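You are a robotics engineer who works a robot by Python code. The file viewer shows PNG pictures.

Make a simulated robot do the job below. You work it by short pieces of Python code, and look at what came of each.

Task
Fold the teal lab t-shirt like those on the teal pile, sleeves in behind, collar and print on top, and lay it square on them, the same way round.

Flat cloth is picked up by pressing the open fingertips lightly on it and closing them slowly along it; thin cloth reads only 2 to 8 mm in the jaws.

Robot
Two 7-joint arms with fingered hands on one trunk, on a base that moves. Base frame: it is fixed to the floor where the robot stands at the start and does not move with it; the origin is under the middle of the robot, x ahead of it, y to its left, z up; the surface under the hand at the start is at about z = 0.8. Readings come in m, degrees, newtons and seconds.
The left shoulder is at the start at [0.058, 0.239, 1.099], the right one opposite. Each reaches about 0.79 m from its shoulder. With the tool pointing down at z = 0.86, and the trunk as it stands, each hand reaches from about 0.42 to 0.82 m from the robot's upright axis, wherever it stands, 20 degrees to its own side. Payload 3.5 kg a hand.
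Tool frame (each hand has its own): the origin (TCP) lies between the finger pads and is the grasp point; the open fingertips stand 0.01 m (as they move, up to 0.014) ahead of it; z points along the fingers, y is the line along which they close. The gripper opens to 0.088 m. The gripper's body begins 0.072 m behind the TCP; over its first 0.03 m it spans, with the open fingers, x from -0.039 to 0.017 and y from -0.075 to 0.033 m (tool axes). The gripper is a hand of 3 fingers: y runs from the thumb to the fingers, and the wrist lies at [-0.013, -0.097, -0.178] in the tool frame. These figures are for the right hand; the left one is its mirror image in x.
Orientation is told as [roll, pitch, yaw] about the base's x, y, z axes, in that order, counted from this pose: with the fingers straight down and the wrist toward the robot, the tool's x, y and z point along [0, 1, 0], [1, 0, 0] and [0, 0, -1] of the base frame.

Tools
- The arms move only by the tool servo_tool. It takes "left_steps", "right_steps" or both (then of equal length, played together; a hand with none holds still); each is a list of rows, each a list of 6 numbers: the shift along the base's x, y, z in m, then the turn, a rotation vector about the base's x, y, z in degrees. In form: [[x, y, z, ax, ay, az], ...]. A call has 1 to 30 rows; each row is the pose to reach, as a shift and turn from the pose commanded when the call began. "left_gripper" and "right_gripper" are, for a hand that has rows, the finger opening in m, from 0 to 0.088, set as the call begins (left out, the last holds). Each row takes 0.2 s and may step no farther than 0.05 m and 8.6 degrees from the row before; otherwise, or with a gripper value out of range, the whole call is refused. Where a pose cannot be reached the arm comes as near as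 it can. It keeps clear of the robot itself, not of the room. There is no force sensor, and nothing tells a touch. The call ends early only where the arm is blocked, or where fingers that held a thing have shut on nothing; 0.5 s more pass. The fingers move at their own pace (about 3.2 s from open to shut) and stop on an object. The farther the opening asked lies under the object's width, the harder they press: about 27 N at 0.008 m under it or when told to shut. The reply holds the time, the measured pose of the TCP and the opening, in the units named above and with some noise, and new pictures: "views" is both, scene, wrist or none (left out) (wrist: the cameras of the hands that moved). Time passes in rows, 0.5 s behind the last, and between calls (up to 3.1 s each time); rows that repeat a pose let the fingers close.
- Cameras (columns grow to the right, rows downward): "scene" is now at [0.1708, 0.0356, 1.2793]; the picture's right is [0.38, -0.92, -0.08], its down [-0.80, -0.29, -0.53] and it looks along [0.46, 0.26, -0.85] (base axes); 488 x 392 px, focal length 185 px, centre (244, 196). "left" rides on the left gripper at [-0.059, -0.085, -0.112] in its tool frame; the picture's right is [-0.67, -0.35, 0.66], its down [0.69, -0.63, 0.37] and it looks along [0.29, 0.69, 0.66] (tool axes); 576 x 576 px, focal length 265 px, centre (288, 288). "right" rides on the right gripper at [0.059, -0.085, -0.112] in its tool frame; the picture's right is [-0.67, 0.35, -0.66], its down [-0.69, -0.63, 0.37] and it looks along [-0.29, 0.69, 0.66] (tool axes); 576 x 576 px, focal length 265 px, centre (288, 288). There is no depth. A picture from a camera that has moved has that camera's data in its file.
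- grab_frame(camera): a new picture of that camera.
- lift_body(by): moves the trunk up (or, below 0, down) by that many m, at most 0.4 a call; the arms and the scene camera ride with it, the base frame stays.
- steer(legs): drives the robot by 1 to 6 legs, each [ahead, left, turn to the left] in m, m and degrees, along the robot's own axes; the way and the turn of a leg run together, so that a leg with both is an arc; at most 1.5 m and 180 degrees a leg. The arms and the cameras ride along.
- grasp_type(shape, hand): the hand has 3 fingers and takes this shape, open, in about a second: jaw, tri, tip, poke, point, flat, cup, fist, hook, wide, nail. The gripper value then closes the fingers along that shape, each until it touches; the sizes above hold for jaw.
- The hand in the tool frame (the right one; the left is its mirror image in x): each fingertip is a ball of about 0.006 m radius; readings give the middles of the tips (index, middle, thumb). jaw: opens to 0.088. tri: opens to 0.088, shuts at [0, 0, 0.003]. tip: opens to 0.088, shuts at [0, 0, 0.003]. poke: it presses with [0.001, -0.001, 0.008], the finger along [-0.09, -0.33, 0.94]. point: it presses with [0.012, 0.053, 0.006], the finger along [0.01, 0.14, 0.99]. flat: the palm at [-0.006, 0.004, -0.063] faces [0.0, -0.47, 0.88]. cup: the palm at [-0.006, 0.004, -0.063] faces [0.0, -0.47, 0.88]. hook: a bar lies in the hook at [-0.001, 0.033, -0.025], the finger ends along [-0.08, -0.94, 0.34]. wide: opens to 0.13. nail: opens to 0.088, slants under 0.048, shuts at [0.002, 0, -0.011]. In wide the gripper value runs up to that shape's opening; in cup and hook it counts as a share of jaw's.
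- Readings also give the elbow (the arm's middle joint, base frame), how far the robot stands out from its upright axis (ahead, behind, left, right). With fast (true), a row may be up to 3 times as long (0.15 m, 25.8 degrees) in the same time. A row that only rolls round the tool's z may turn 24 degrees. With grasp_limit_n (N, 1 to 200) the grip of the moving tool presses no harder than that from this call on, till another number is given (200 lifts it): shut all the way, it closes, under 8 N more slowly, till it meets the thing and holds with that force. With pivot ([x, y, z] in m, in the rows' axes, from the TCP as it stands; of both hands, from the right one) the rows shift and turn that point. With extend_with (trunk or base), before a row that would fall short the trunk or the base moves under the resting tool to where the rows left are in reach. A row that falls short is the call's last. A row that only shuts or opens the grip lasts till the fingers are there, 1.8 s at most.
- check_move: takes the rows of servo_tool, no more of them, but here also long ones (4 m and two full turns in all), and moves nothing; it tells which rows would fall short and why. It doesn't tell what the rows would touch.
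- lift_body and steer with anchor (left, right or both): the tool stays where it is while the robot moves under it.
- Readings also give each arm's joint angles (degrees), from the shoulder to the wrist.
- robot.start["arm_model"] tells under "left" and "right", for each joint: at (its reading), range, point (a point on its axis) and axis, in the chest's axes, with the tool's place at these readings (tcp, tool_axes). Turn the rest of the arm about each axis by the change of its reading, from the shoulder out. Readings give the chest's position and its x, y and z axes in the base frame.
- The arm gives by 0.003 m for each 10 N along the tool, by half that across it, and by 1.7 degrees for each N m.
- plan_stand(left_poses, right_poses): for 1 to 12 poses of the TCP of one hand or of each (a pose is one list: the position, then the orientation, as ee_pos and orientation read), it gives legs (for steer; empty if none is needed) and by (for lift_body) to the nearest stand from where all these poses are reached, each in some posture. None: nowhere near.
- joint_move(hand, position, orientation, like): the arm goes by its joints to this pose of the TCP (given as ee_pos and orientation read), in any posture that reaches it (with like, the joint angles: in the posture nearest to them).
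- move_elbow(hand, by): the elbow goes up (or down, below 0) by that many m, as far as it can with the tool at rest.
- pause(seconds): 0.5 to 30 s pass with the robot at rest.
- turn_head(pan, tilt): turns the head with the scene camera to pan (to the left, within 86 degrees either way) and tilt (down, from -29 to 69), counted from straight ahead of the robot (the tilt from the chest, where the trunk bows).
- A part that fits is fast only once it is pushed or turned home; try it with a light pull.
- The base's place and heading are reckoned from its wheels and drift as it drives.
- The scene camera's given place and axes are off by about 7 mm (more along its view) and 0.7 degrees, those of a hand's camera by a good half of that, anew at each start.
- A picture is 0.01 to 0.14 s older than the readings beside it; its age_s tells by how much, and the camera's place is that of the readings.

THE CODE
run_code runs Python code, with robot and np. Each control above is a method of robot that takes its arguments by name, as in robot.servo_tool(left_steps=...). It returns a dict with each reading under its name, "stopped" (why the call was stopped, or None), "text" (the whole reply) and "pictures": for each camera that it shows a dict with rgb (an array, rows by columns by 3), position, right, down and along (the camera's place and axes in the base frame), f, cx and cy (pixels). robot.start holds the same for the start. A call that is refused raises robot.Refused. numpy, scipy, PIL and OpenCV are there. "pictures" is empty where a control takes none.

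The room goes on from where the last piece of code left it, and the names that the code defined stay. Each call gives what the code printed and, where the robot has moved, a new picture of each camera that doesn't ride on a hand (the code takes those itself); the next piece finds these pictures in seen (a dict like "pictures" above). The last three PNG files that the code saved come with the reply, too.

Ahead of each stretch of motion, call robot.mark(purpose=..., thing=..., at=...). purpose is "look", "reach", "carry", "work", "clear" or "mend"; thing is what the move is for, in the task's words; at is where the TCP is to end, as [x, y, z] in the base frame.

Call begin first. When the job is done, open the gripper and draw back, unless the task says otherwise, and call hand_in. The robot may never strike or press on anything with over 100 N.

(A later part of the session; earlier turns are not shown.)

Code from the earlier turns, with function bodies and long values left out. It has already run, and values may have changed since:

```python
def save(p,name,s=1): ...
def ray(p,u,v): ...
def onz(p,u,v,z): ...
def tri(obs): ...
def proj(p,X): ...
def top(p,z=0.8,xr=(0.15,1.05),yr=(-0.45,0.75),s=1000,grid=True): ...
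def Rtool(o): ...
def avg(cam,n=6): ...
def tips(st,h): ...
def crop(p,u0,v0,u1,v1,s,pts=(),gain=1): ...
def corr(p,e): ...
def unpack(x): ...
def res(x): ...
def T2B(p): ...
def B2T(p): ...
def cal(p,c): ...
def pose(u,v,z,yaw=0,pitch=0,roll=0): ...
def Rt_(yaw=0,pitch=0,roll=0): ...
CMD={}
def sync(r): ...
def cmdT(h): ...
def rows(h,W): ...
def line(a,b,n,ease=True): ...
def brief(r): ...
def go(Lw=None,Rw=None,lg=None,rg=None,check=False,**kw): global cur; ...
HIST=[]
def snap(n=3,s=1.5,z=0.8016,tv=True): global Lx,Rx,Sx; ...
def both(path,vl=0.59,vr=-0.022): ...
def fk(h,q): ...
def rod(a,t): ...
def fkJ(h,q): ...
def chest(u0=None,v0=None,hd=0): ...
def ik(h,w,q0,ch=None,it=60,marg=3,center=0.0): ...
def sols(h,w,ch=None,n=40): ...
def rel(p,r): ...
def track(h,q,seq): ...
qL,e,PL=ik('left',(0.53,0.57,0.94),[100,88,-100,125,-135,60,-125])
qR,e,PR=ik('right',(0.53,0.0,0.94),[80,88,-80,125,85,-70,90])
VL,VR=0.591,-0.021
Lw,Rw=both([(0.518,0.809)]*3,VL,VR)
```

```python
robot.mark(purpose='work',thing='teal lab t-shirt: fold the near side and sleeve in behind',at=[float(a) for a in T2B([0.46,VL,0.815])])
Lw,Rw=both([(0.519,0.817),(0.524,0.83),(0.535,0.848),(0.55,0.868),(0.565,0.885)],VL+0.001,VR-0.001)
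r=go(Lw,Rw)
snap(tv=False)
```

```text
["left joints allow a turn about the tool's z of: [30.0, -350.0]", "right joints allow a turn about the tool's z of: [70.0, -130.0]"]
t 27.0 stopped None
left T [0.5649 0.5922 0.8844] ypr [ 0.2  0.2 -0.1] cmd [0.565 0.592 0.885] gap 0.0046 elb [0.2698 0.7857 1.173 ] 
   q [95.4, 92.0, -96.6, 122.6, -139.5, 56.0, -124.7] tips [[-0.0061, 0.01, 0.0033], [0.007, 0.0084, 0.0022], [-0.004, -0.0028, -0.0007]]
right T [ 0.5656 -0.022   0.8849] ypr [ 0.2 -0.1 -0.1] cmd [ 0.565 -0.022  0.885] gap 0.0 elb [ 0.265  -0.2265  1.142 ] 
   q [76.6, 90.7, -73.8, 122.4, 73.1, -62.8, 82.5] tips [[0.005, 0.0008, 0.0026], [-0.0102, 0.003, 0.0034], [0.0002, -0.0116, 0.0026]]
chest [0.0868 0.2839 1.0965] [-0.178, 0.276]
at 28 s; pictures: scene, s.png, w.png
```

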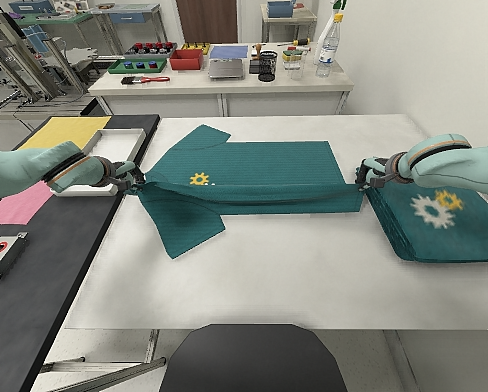

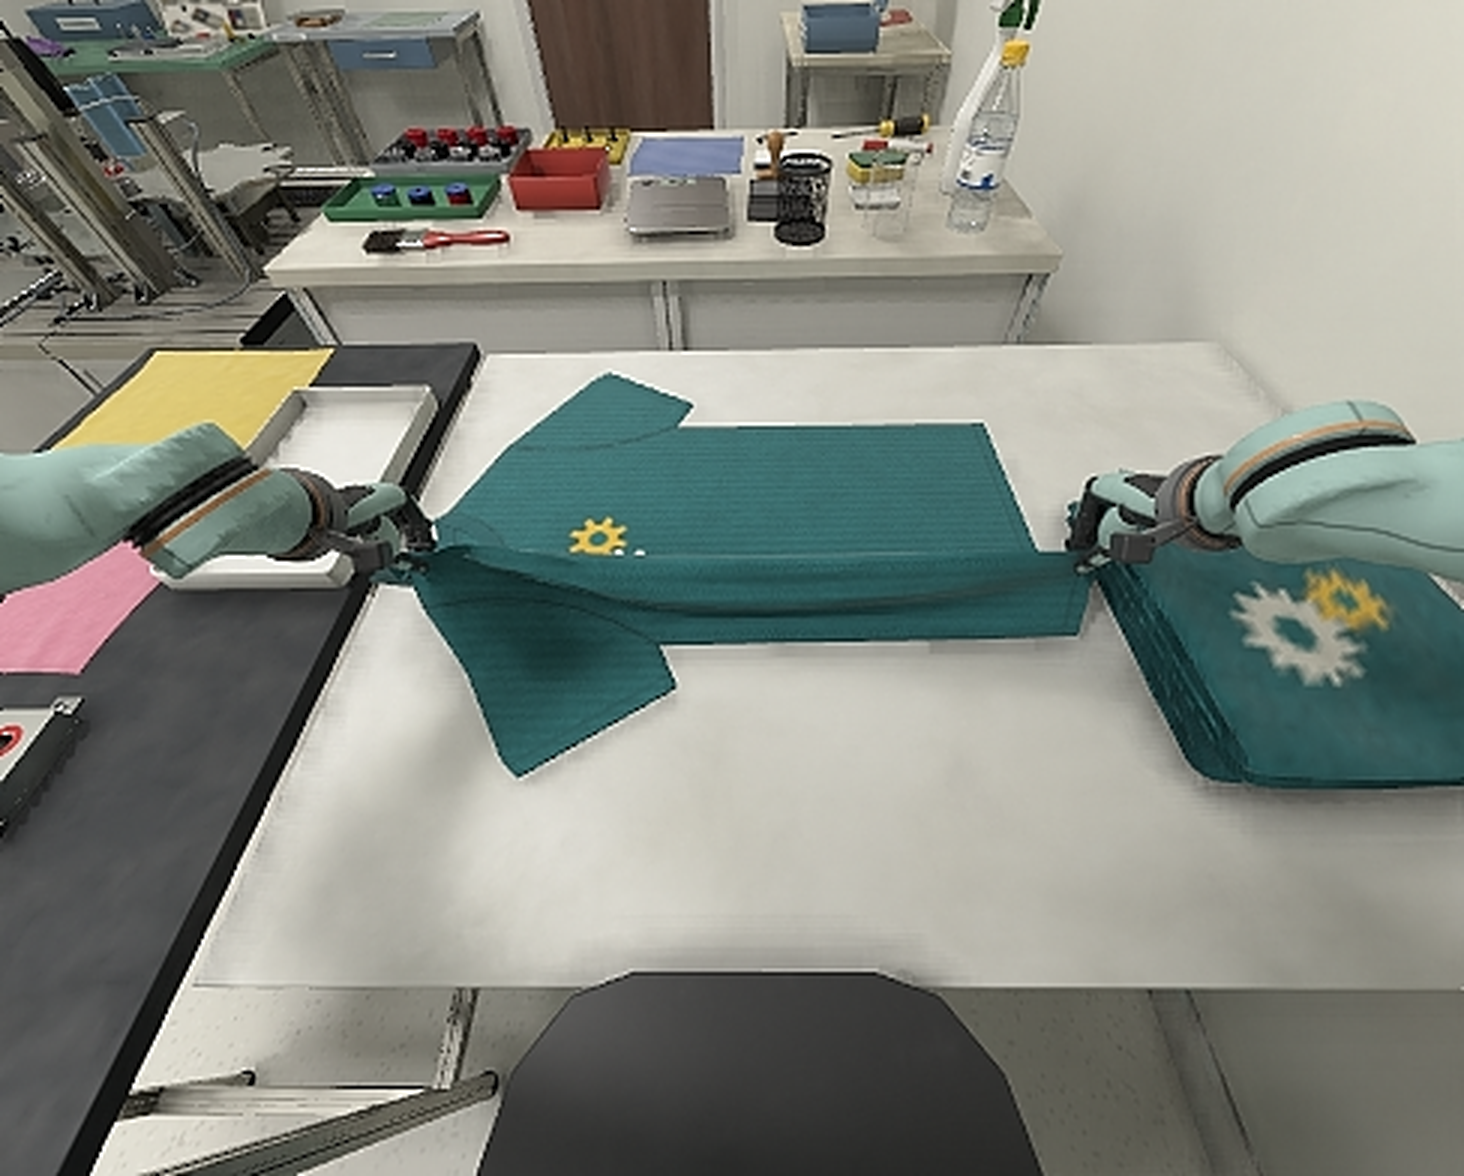

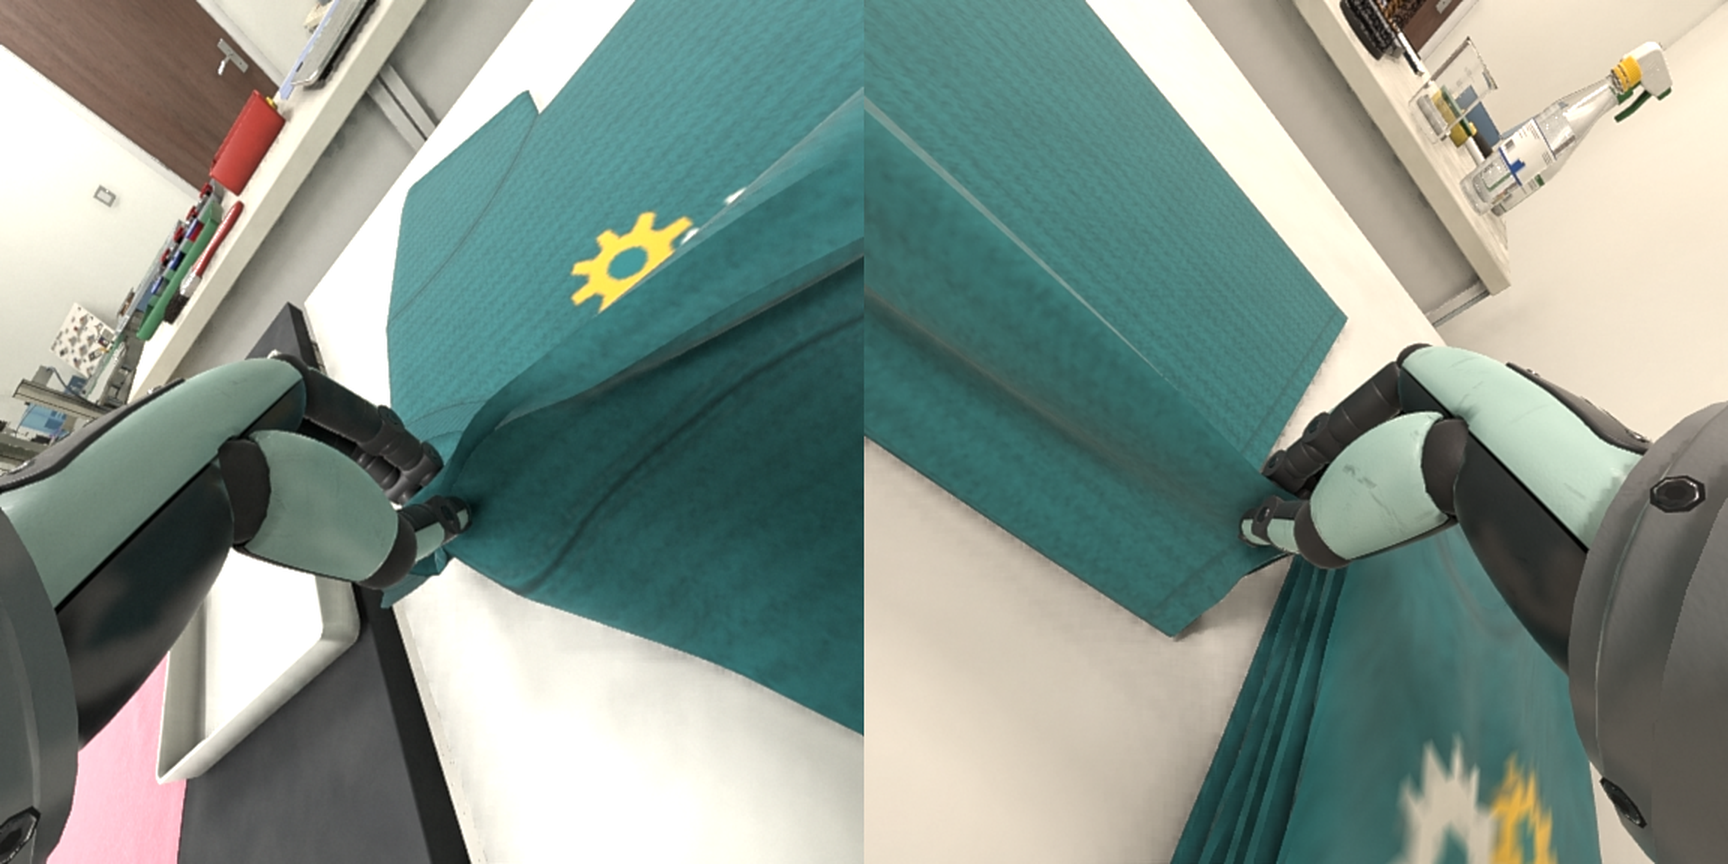

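```python
VL,VR=0.593,-0.023
path=line([0.565,0.885,0,0],[0.735,1.05,0,-15],9)
Lw,Rw=both([p[:4] for p in path],VL,VR)
r=go(Lw,Rw)
snap(tv=False)
```

```text
["left joints allow a turn about the tool's z of: [10.0, -110.0]", "right joints allow a turn about the tool's z of: [110.0, -80.0]"]
t 30.2 stopped None
left T [0.735  0.5932 1.0492] ypr [ -0.1 -15.    0.2] cmd [0.735 0.593 1.05 ] gap 0.0046 elb [0.3345 0.7348 1.203 ] 
   q [108.1, 77.2, -89.7, 88.2, -122.7, 53.9, -146.4] tips [[-0.0061, 0.01, 0.0033], [0.0051, 0.0084, 0.0032], [-0.0053, -0.0025, -0.0006]]
right T [ 0.735  -0.0229  1.0496] ypr [ -0.  -14.8  -0.2] cmd [ 0.735 -0.023  1.05 ] gap 0.0 elb [ 0.3416 -0.1732  1.162 ] 
   q [93.7, 74.7, -67.6, 87.6, 83.7, -64.6, 61.2] tips [[0.005, 0.0008, 0.0026], [-0.0102, 0.003, 0.0034], [0.0002, -0.0116, 0.0026]]
chest [0.0866 0.2839 1.0991] [-0.178, 0.276]
at 32 s; pictures: scene, s.png, w.png
```

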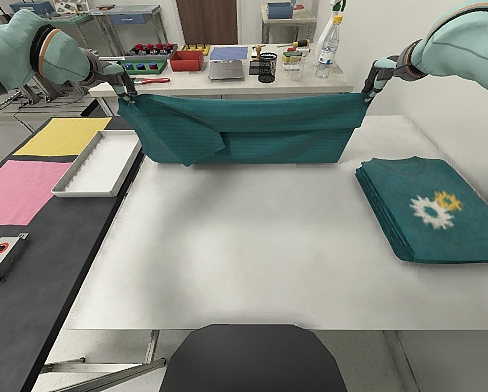

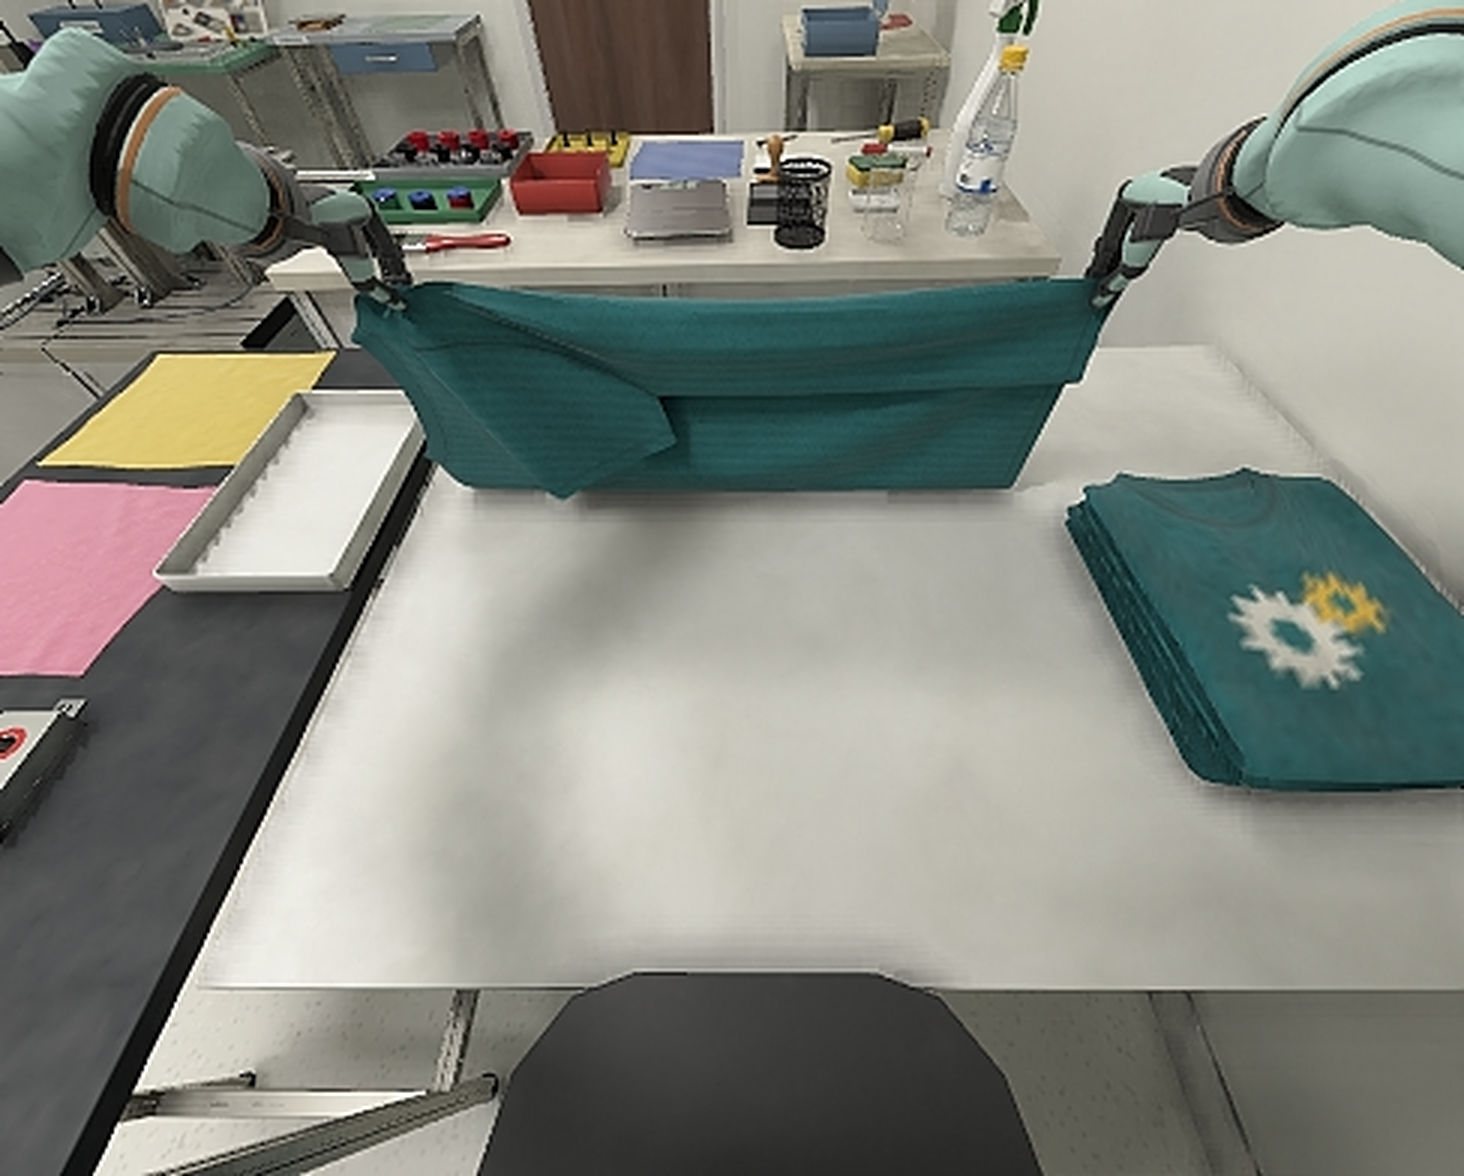

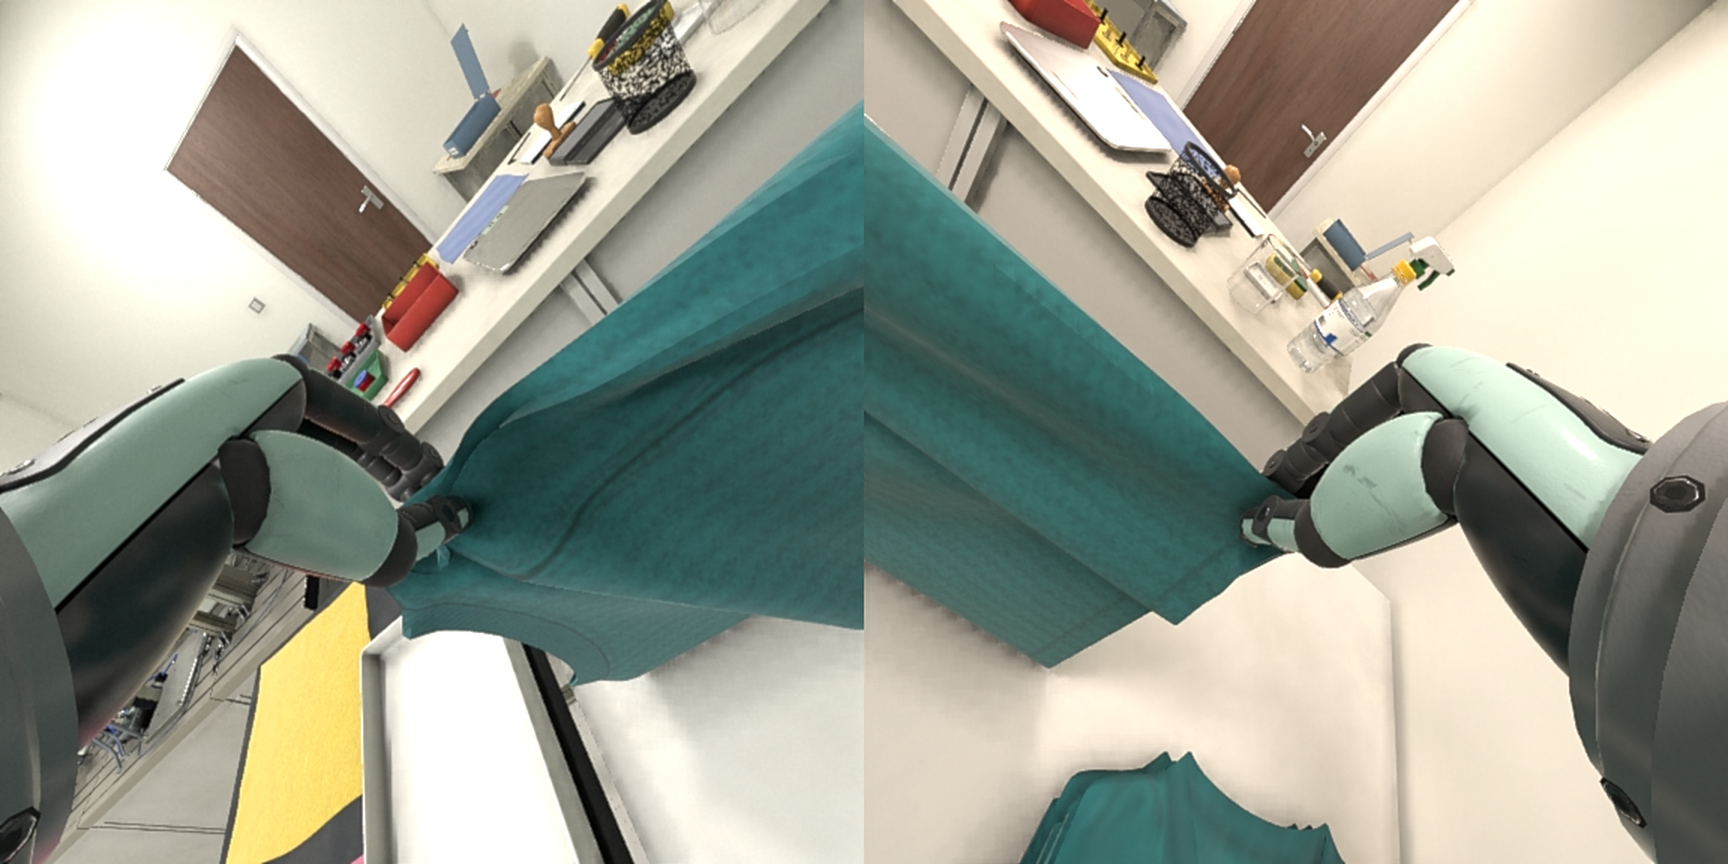

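```python
from scipy.interpolate import PchipInterpolator
def spline(keys,n,ease=0.5):
    K=np.array([np.r_[k,np.zeros(6-len(k))] for k in keys],float)
    d=np.maximum(np.linalg.norm(np.diff(K[:,:3],axis=0),axis=1),np.abs(np.diff(K[:,3:],axis=0)).max(1)*0.005)+1e-6
    s=np.r_[0,np.cumsum(d)]/d.sum();t=np.arange(1,n+1)/n;t=(1-ease)*t+ease*(3*t*t-2*t**3)
    return list(PchipInterpolator(s,K,axis=0)(t))
path=spline([(0.735,1.05,0,-15),(0.665,1.008,0,-12),(0.57,0.925,0,-5),(0.485,0.84,0,2),(0.452,0.817,0,5)],18)
Lw,Rw=both([p[:4] for p in path],VL,VR)
r=go(Lw,Rw)
snap(tv=True)
```

```text
["left joints allow a turn about the tool's z of: [30.0, -10.0]", "right joints allow a turn about the tool's z of: [50.0, -20.0]"]
t 35.5 stopped None
left T [0.452  0.593  0.8168] ypr [0.1 5.1 0. ] cmd [0.452 0.593 0.817] gap 0.0046 elb [0.232  0.8021 1.163 ] 
   q [86.3, 98.7, -104.5, 139.3, -159.8, 56.7, -109.6] tips [[-0.0061, 0.01, 0.0033], [0.0051, 0.0084, 0.0032], [-0.0036, -0.0032, 0.0003]]
right T [ 0.4522 -0.0231  0.817 ] ypr [-0.2  4.9  0.2] cmd [ 0.452 -0.023  0.817] gap 0.0 elb [ 0.2222 -0.2408  1.143 ] 
   q [66.4, 98.2, -81.6, 139.4, 54.5, -60.4, 97.8] tips [[0.0048, 0.0021, 0.0036], [-0.01, 0.0027, 0.0041], [0.0001, -0.0097, 0.0034]]
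chest [0.0857 0.2838 1.0966] [-0.178, 0.276]
at 36 s; pictures: scene, s.png, w.png, t1.png
```

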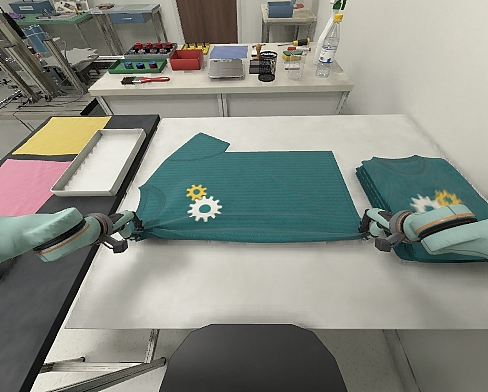

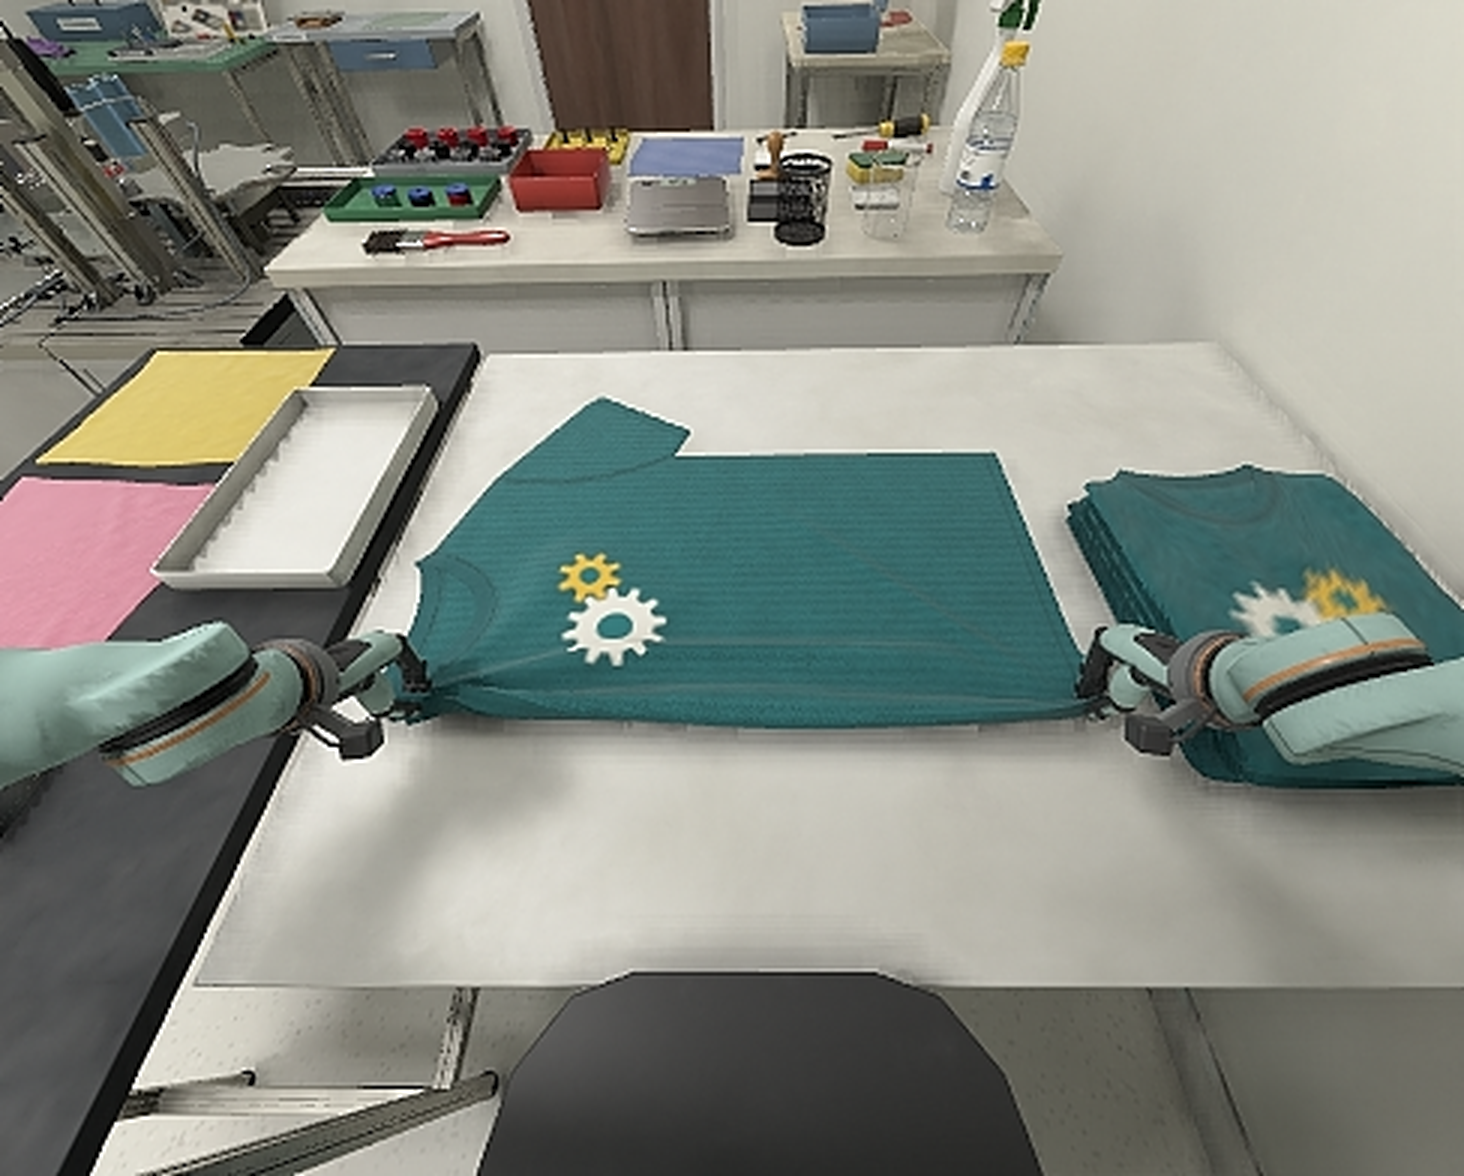

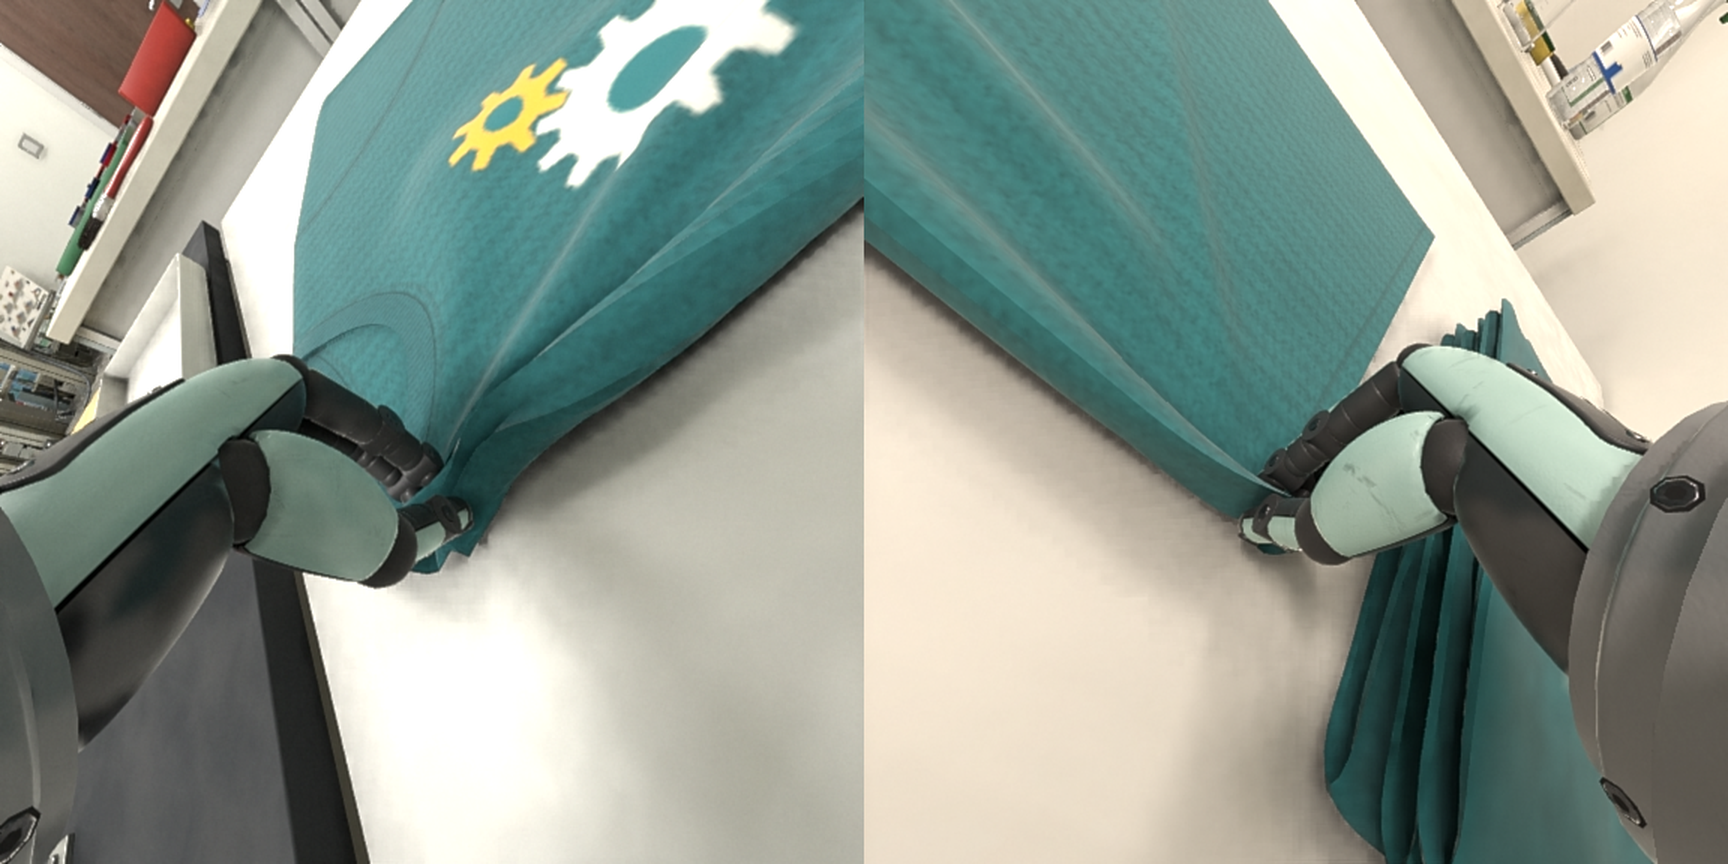

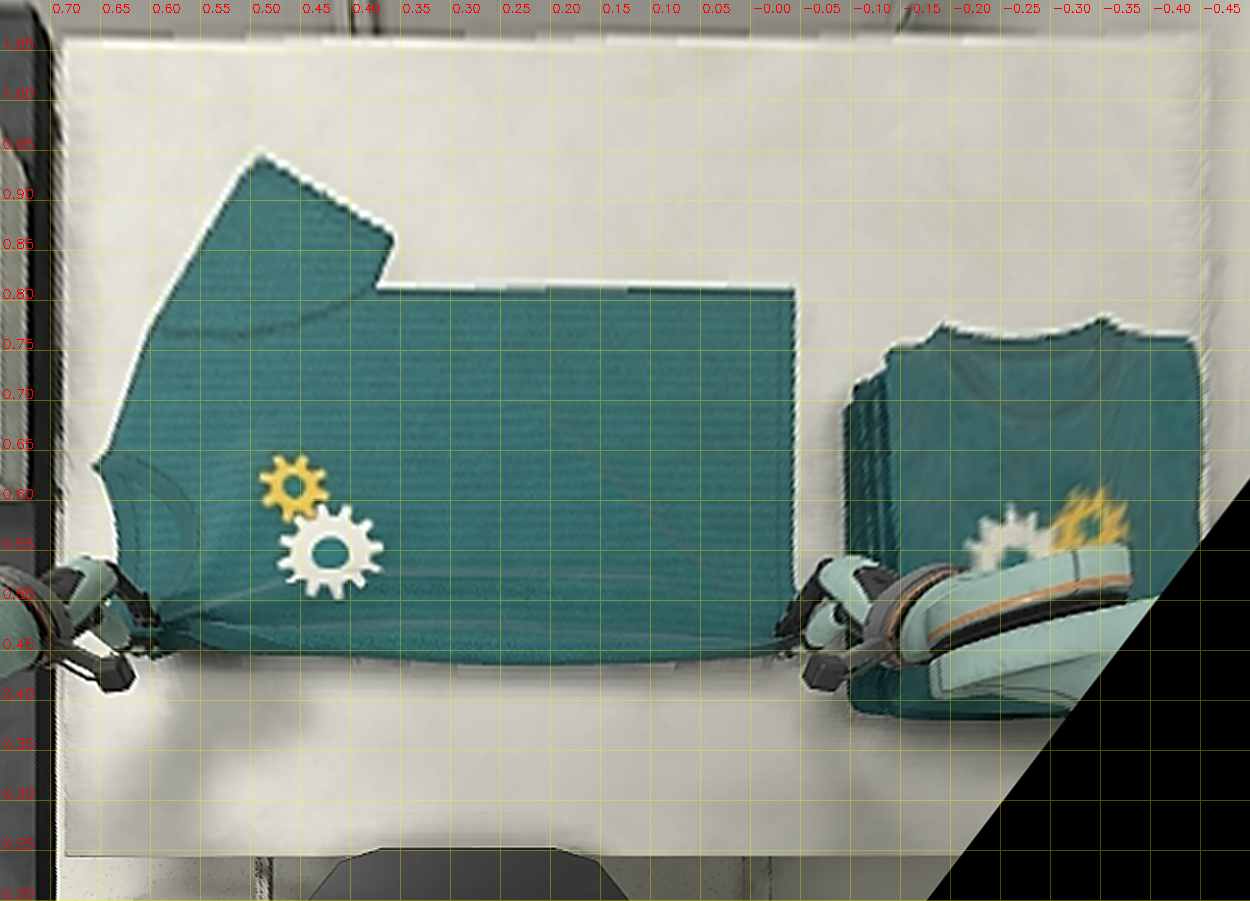

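```python
robot.mark(purpose='clear',thing='teal lab t-shirt',at=[float(a) for a in T2B([0.47,VL,0.89])])
path=[(0.451,0.817,0,5),(0.449,0.817,0,5.5),(0.447,0.817,0,6),(0.445,0.818,0,7),(0.443,0.818,0,7.5),(0.441,0.819,0,8),(0.439,0.820,0,9),(0.437,0.822,0,9.5),(0.435,0.826,0,10),(0.434,0.834,0,10),(0.436,0.848,0,10),(0.445,0.865,0,9),(0.465,0.88,0,7),(0.495,0.89,0,5)]
Lw,Rw=both(path,VL,VR)
r=go(Lw,Rw,lg=0.052,rg=0.052)
snap(tv=True)
```

```text
["left joints allow a turn about the tool's z of: [20.0, -350.0]", "right joints allow a turn about the tool's z of: [60.0, -120.0]"]
t 39.2 stopped None
left T [0.4945 0.5934 0.8904] ypr [-0.2  5.2 -0.1] cmd [0.495 0.593 0.89 ] gap 0.052 elb [0.2254 0.7992 1.183 ] 
   q [96.1, 100.9, -96.8, 134.4, -136.7, 60.9, -127.9] tips [[-0.0057, 0.0319, 0.0031], [0.0105, 0.0317, 0.0035], [-0.0004, -0.0329, 0.0025]]
right T [ 0.4946 -0.0229  0.8899] ypr [-0.2  5.2  0.1] cmd [ 0.495 -0.023  0.89 ] gap 0.0523 elb [ 0.225  -0.2362  1.164 ] 
   q [76.9, 99.5, -74.7, 134.3, 78.7, -65.6, 85.1] tips [[0.0045, 0.0319, 0.0045], [-0.0098, 0.0325, 0.0029], [-0.0005, -0.0323, 0.0029]]
chest [0.0857 0.2839 1.0966] [-0.178, 0.276]
at 39 s; pictures: scene, s.png, w.png, t1.png
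```

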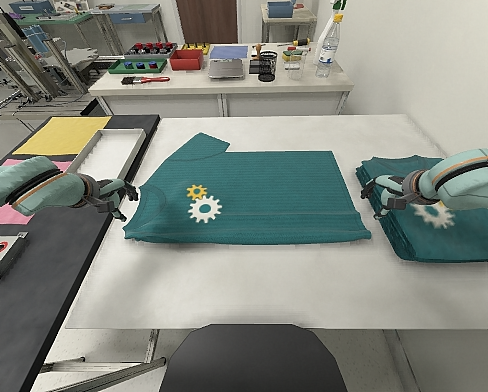

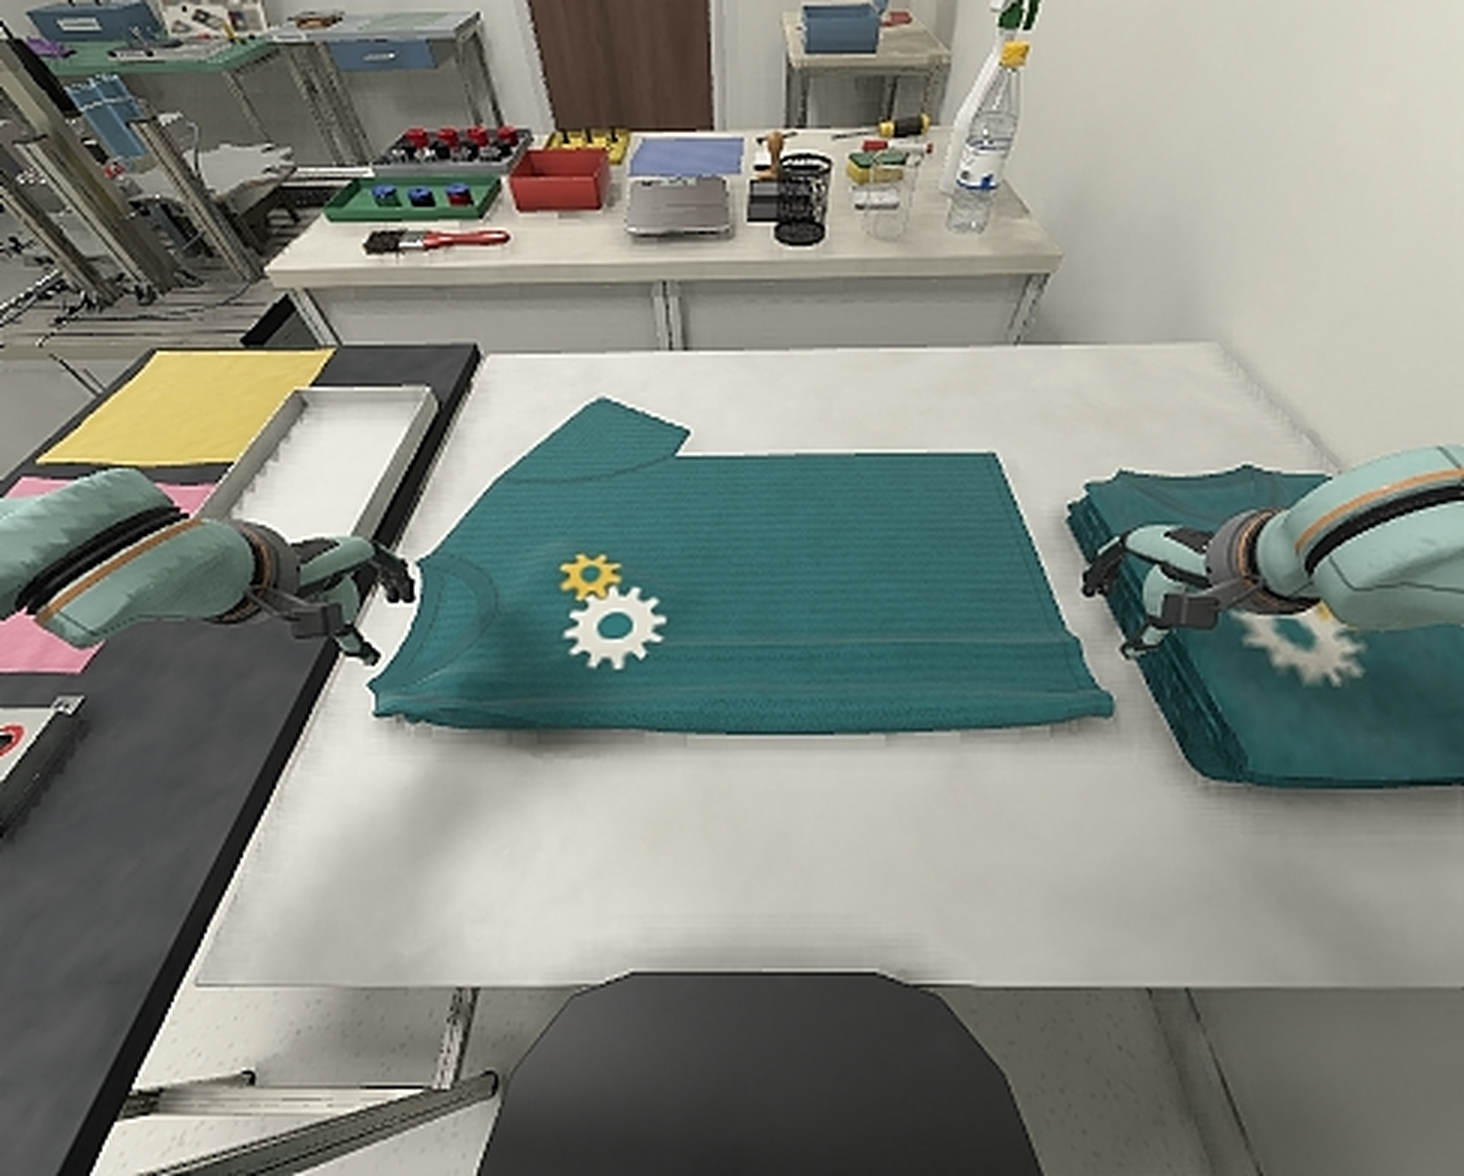

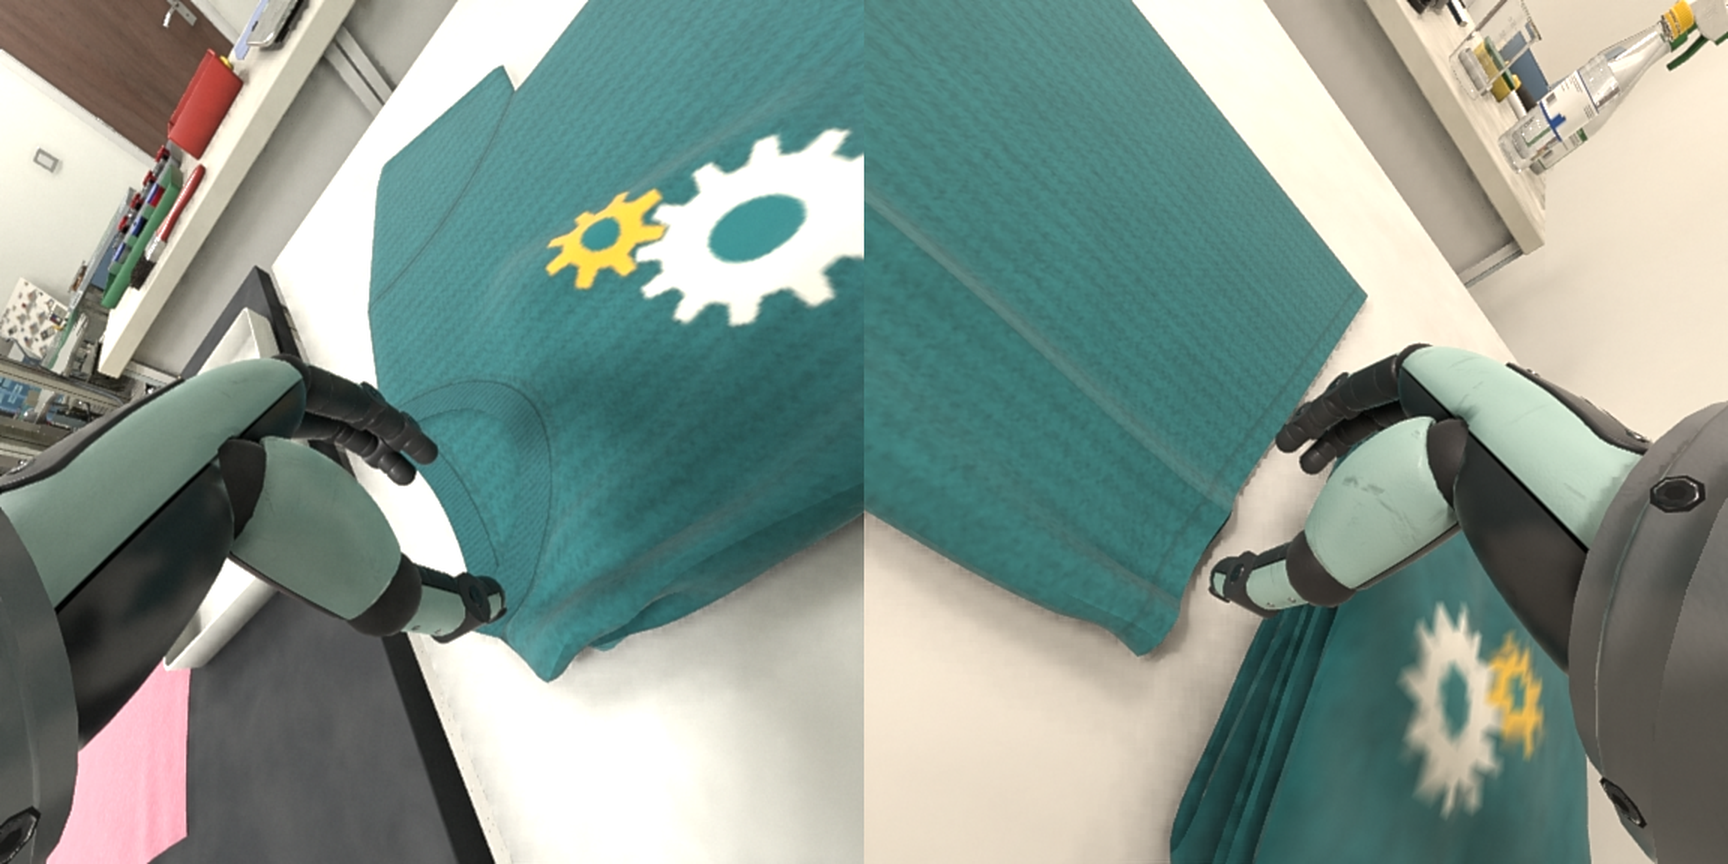

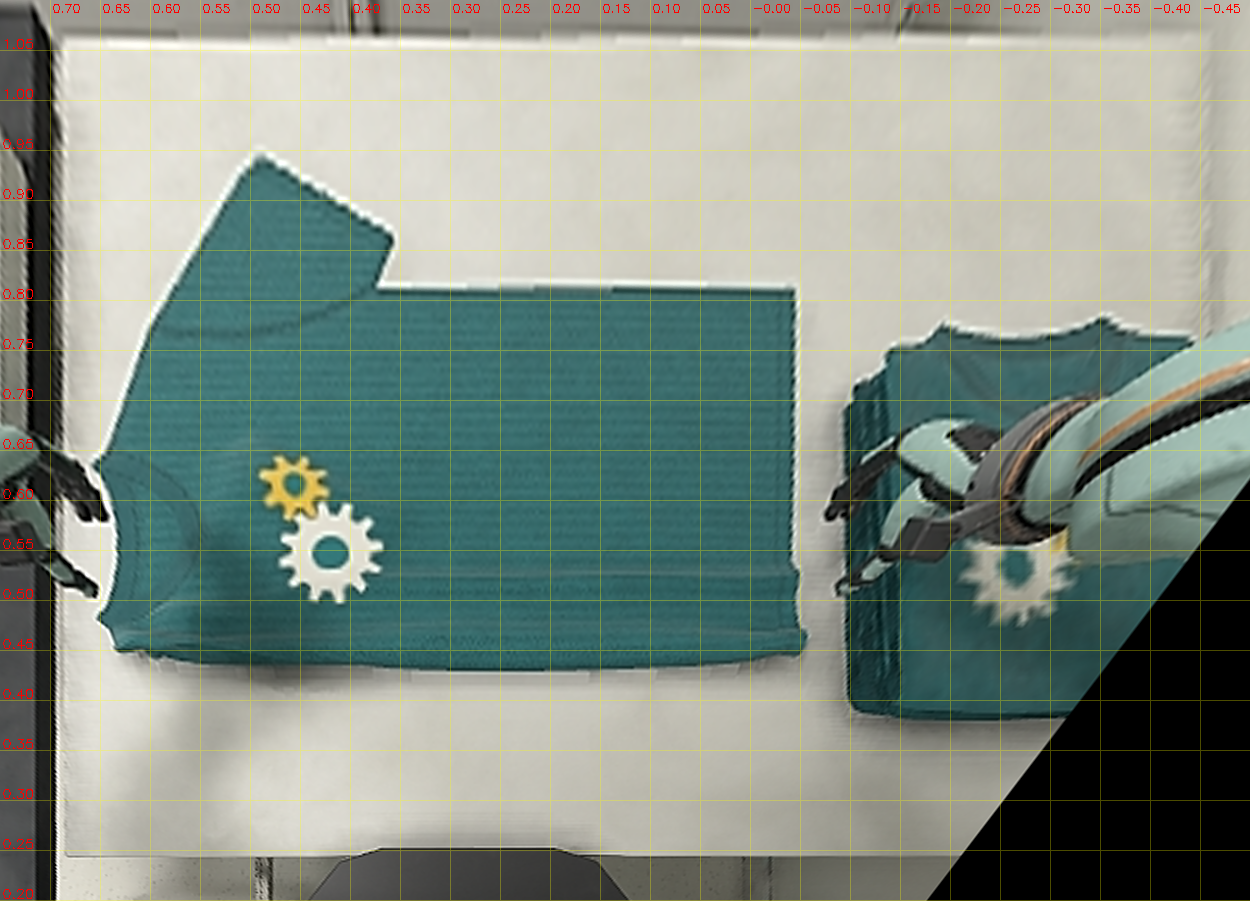

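```python
p=cal(HIST[4][0]['scene'],'scene');o,d=ray(p,563/3,498/3);print('sleeve tip when hanging',o+d*(0.73-o[0])/d[0])
VL,VR=0.591,-0.021
c=go(*both([(0.708,0.83),(0.708,0.809),(0.682,0.809),(0.57,0.925,0,10),(0.44,1.04,0,20),(0.57,0.925,0,15),(0.684,0.817,0,12),(0.70,0.83,0,12)],VL,VR),check=True)
robot.mark(purpose='reach',thing='teal lab t-shirt',at=[float(a) for a in T2B([0.708,VL,0.809])])
path=spline([(0.495,0.89,0,5),(0.62,0.88,0,2),(0.70,0.845,0,0),(0.708,0.822,0,0)],8)+[np.array([0.708,0.813,0,0]),np.array([0.708,0.809,0,0])]
r=go(*both([p[:4] for p in path],VL,VR))
snap(tv=False)
```

```text
sleeve tip when hanging [0.73   0.5054 0.8123]
every row is in reach
left fingertips at the last pose, as now bent (base frame): [[0.627, 0.696, 0.82], [0.624, 0.711, 0.819], [0.563, 0.69, 0.834]]
right fingertips at the last pose, as now bent (base frame): [[0.724, 0.102, 0.819], [0.726, 0.087, 0.82], [0.663, 0.087, 0.834]]
["left joints allow a turn about the tool's z of: [10.0, -100.0]", "right joints allow a turn about the tool's z of: [100.0, -70.0]"]
t 41.7 stopped None
left T [0.7087 0.5907 0.8111] ypr [ 0.2 -0.1 -0.2] cmd [0.708 0.591 0.809] gap 0.052 elb [0.374  0.7162 1.111 ] 
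   q [88.1, 65.3, -95.4, 80.5, -125.1, 41.8, -136.6] tips [[-0.0057, 0.0319, 0.0031], [0.0105, 0.0326, 0.0023], [-0.0004, -0.0329, 0.0025]]
right T [ 0.7082 -0.0215  0.8111] ypr [ 0.1 -0.2 -0.1] cmd [ 0.708 -0.021  0.809] gap 0.0522 elb [ 0.3623 -0.1583  1.072 ] 
   q [76.1, 64.0, -75.4, 80.5, 74.0, -52.0, 61.4] tips [[0.0046, 0.0322, 0.0037], [-0.0098, 0.0325, 0.0029], [-0.0005, -0.0323, 0.0029]]
chest [0.0849 0.2837 1.0988] [-0.178, 0.276]
at 42 s; pictures: scene, s.png, w.png
```

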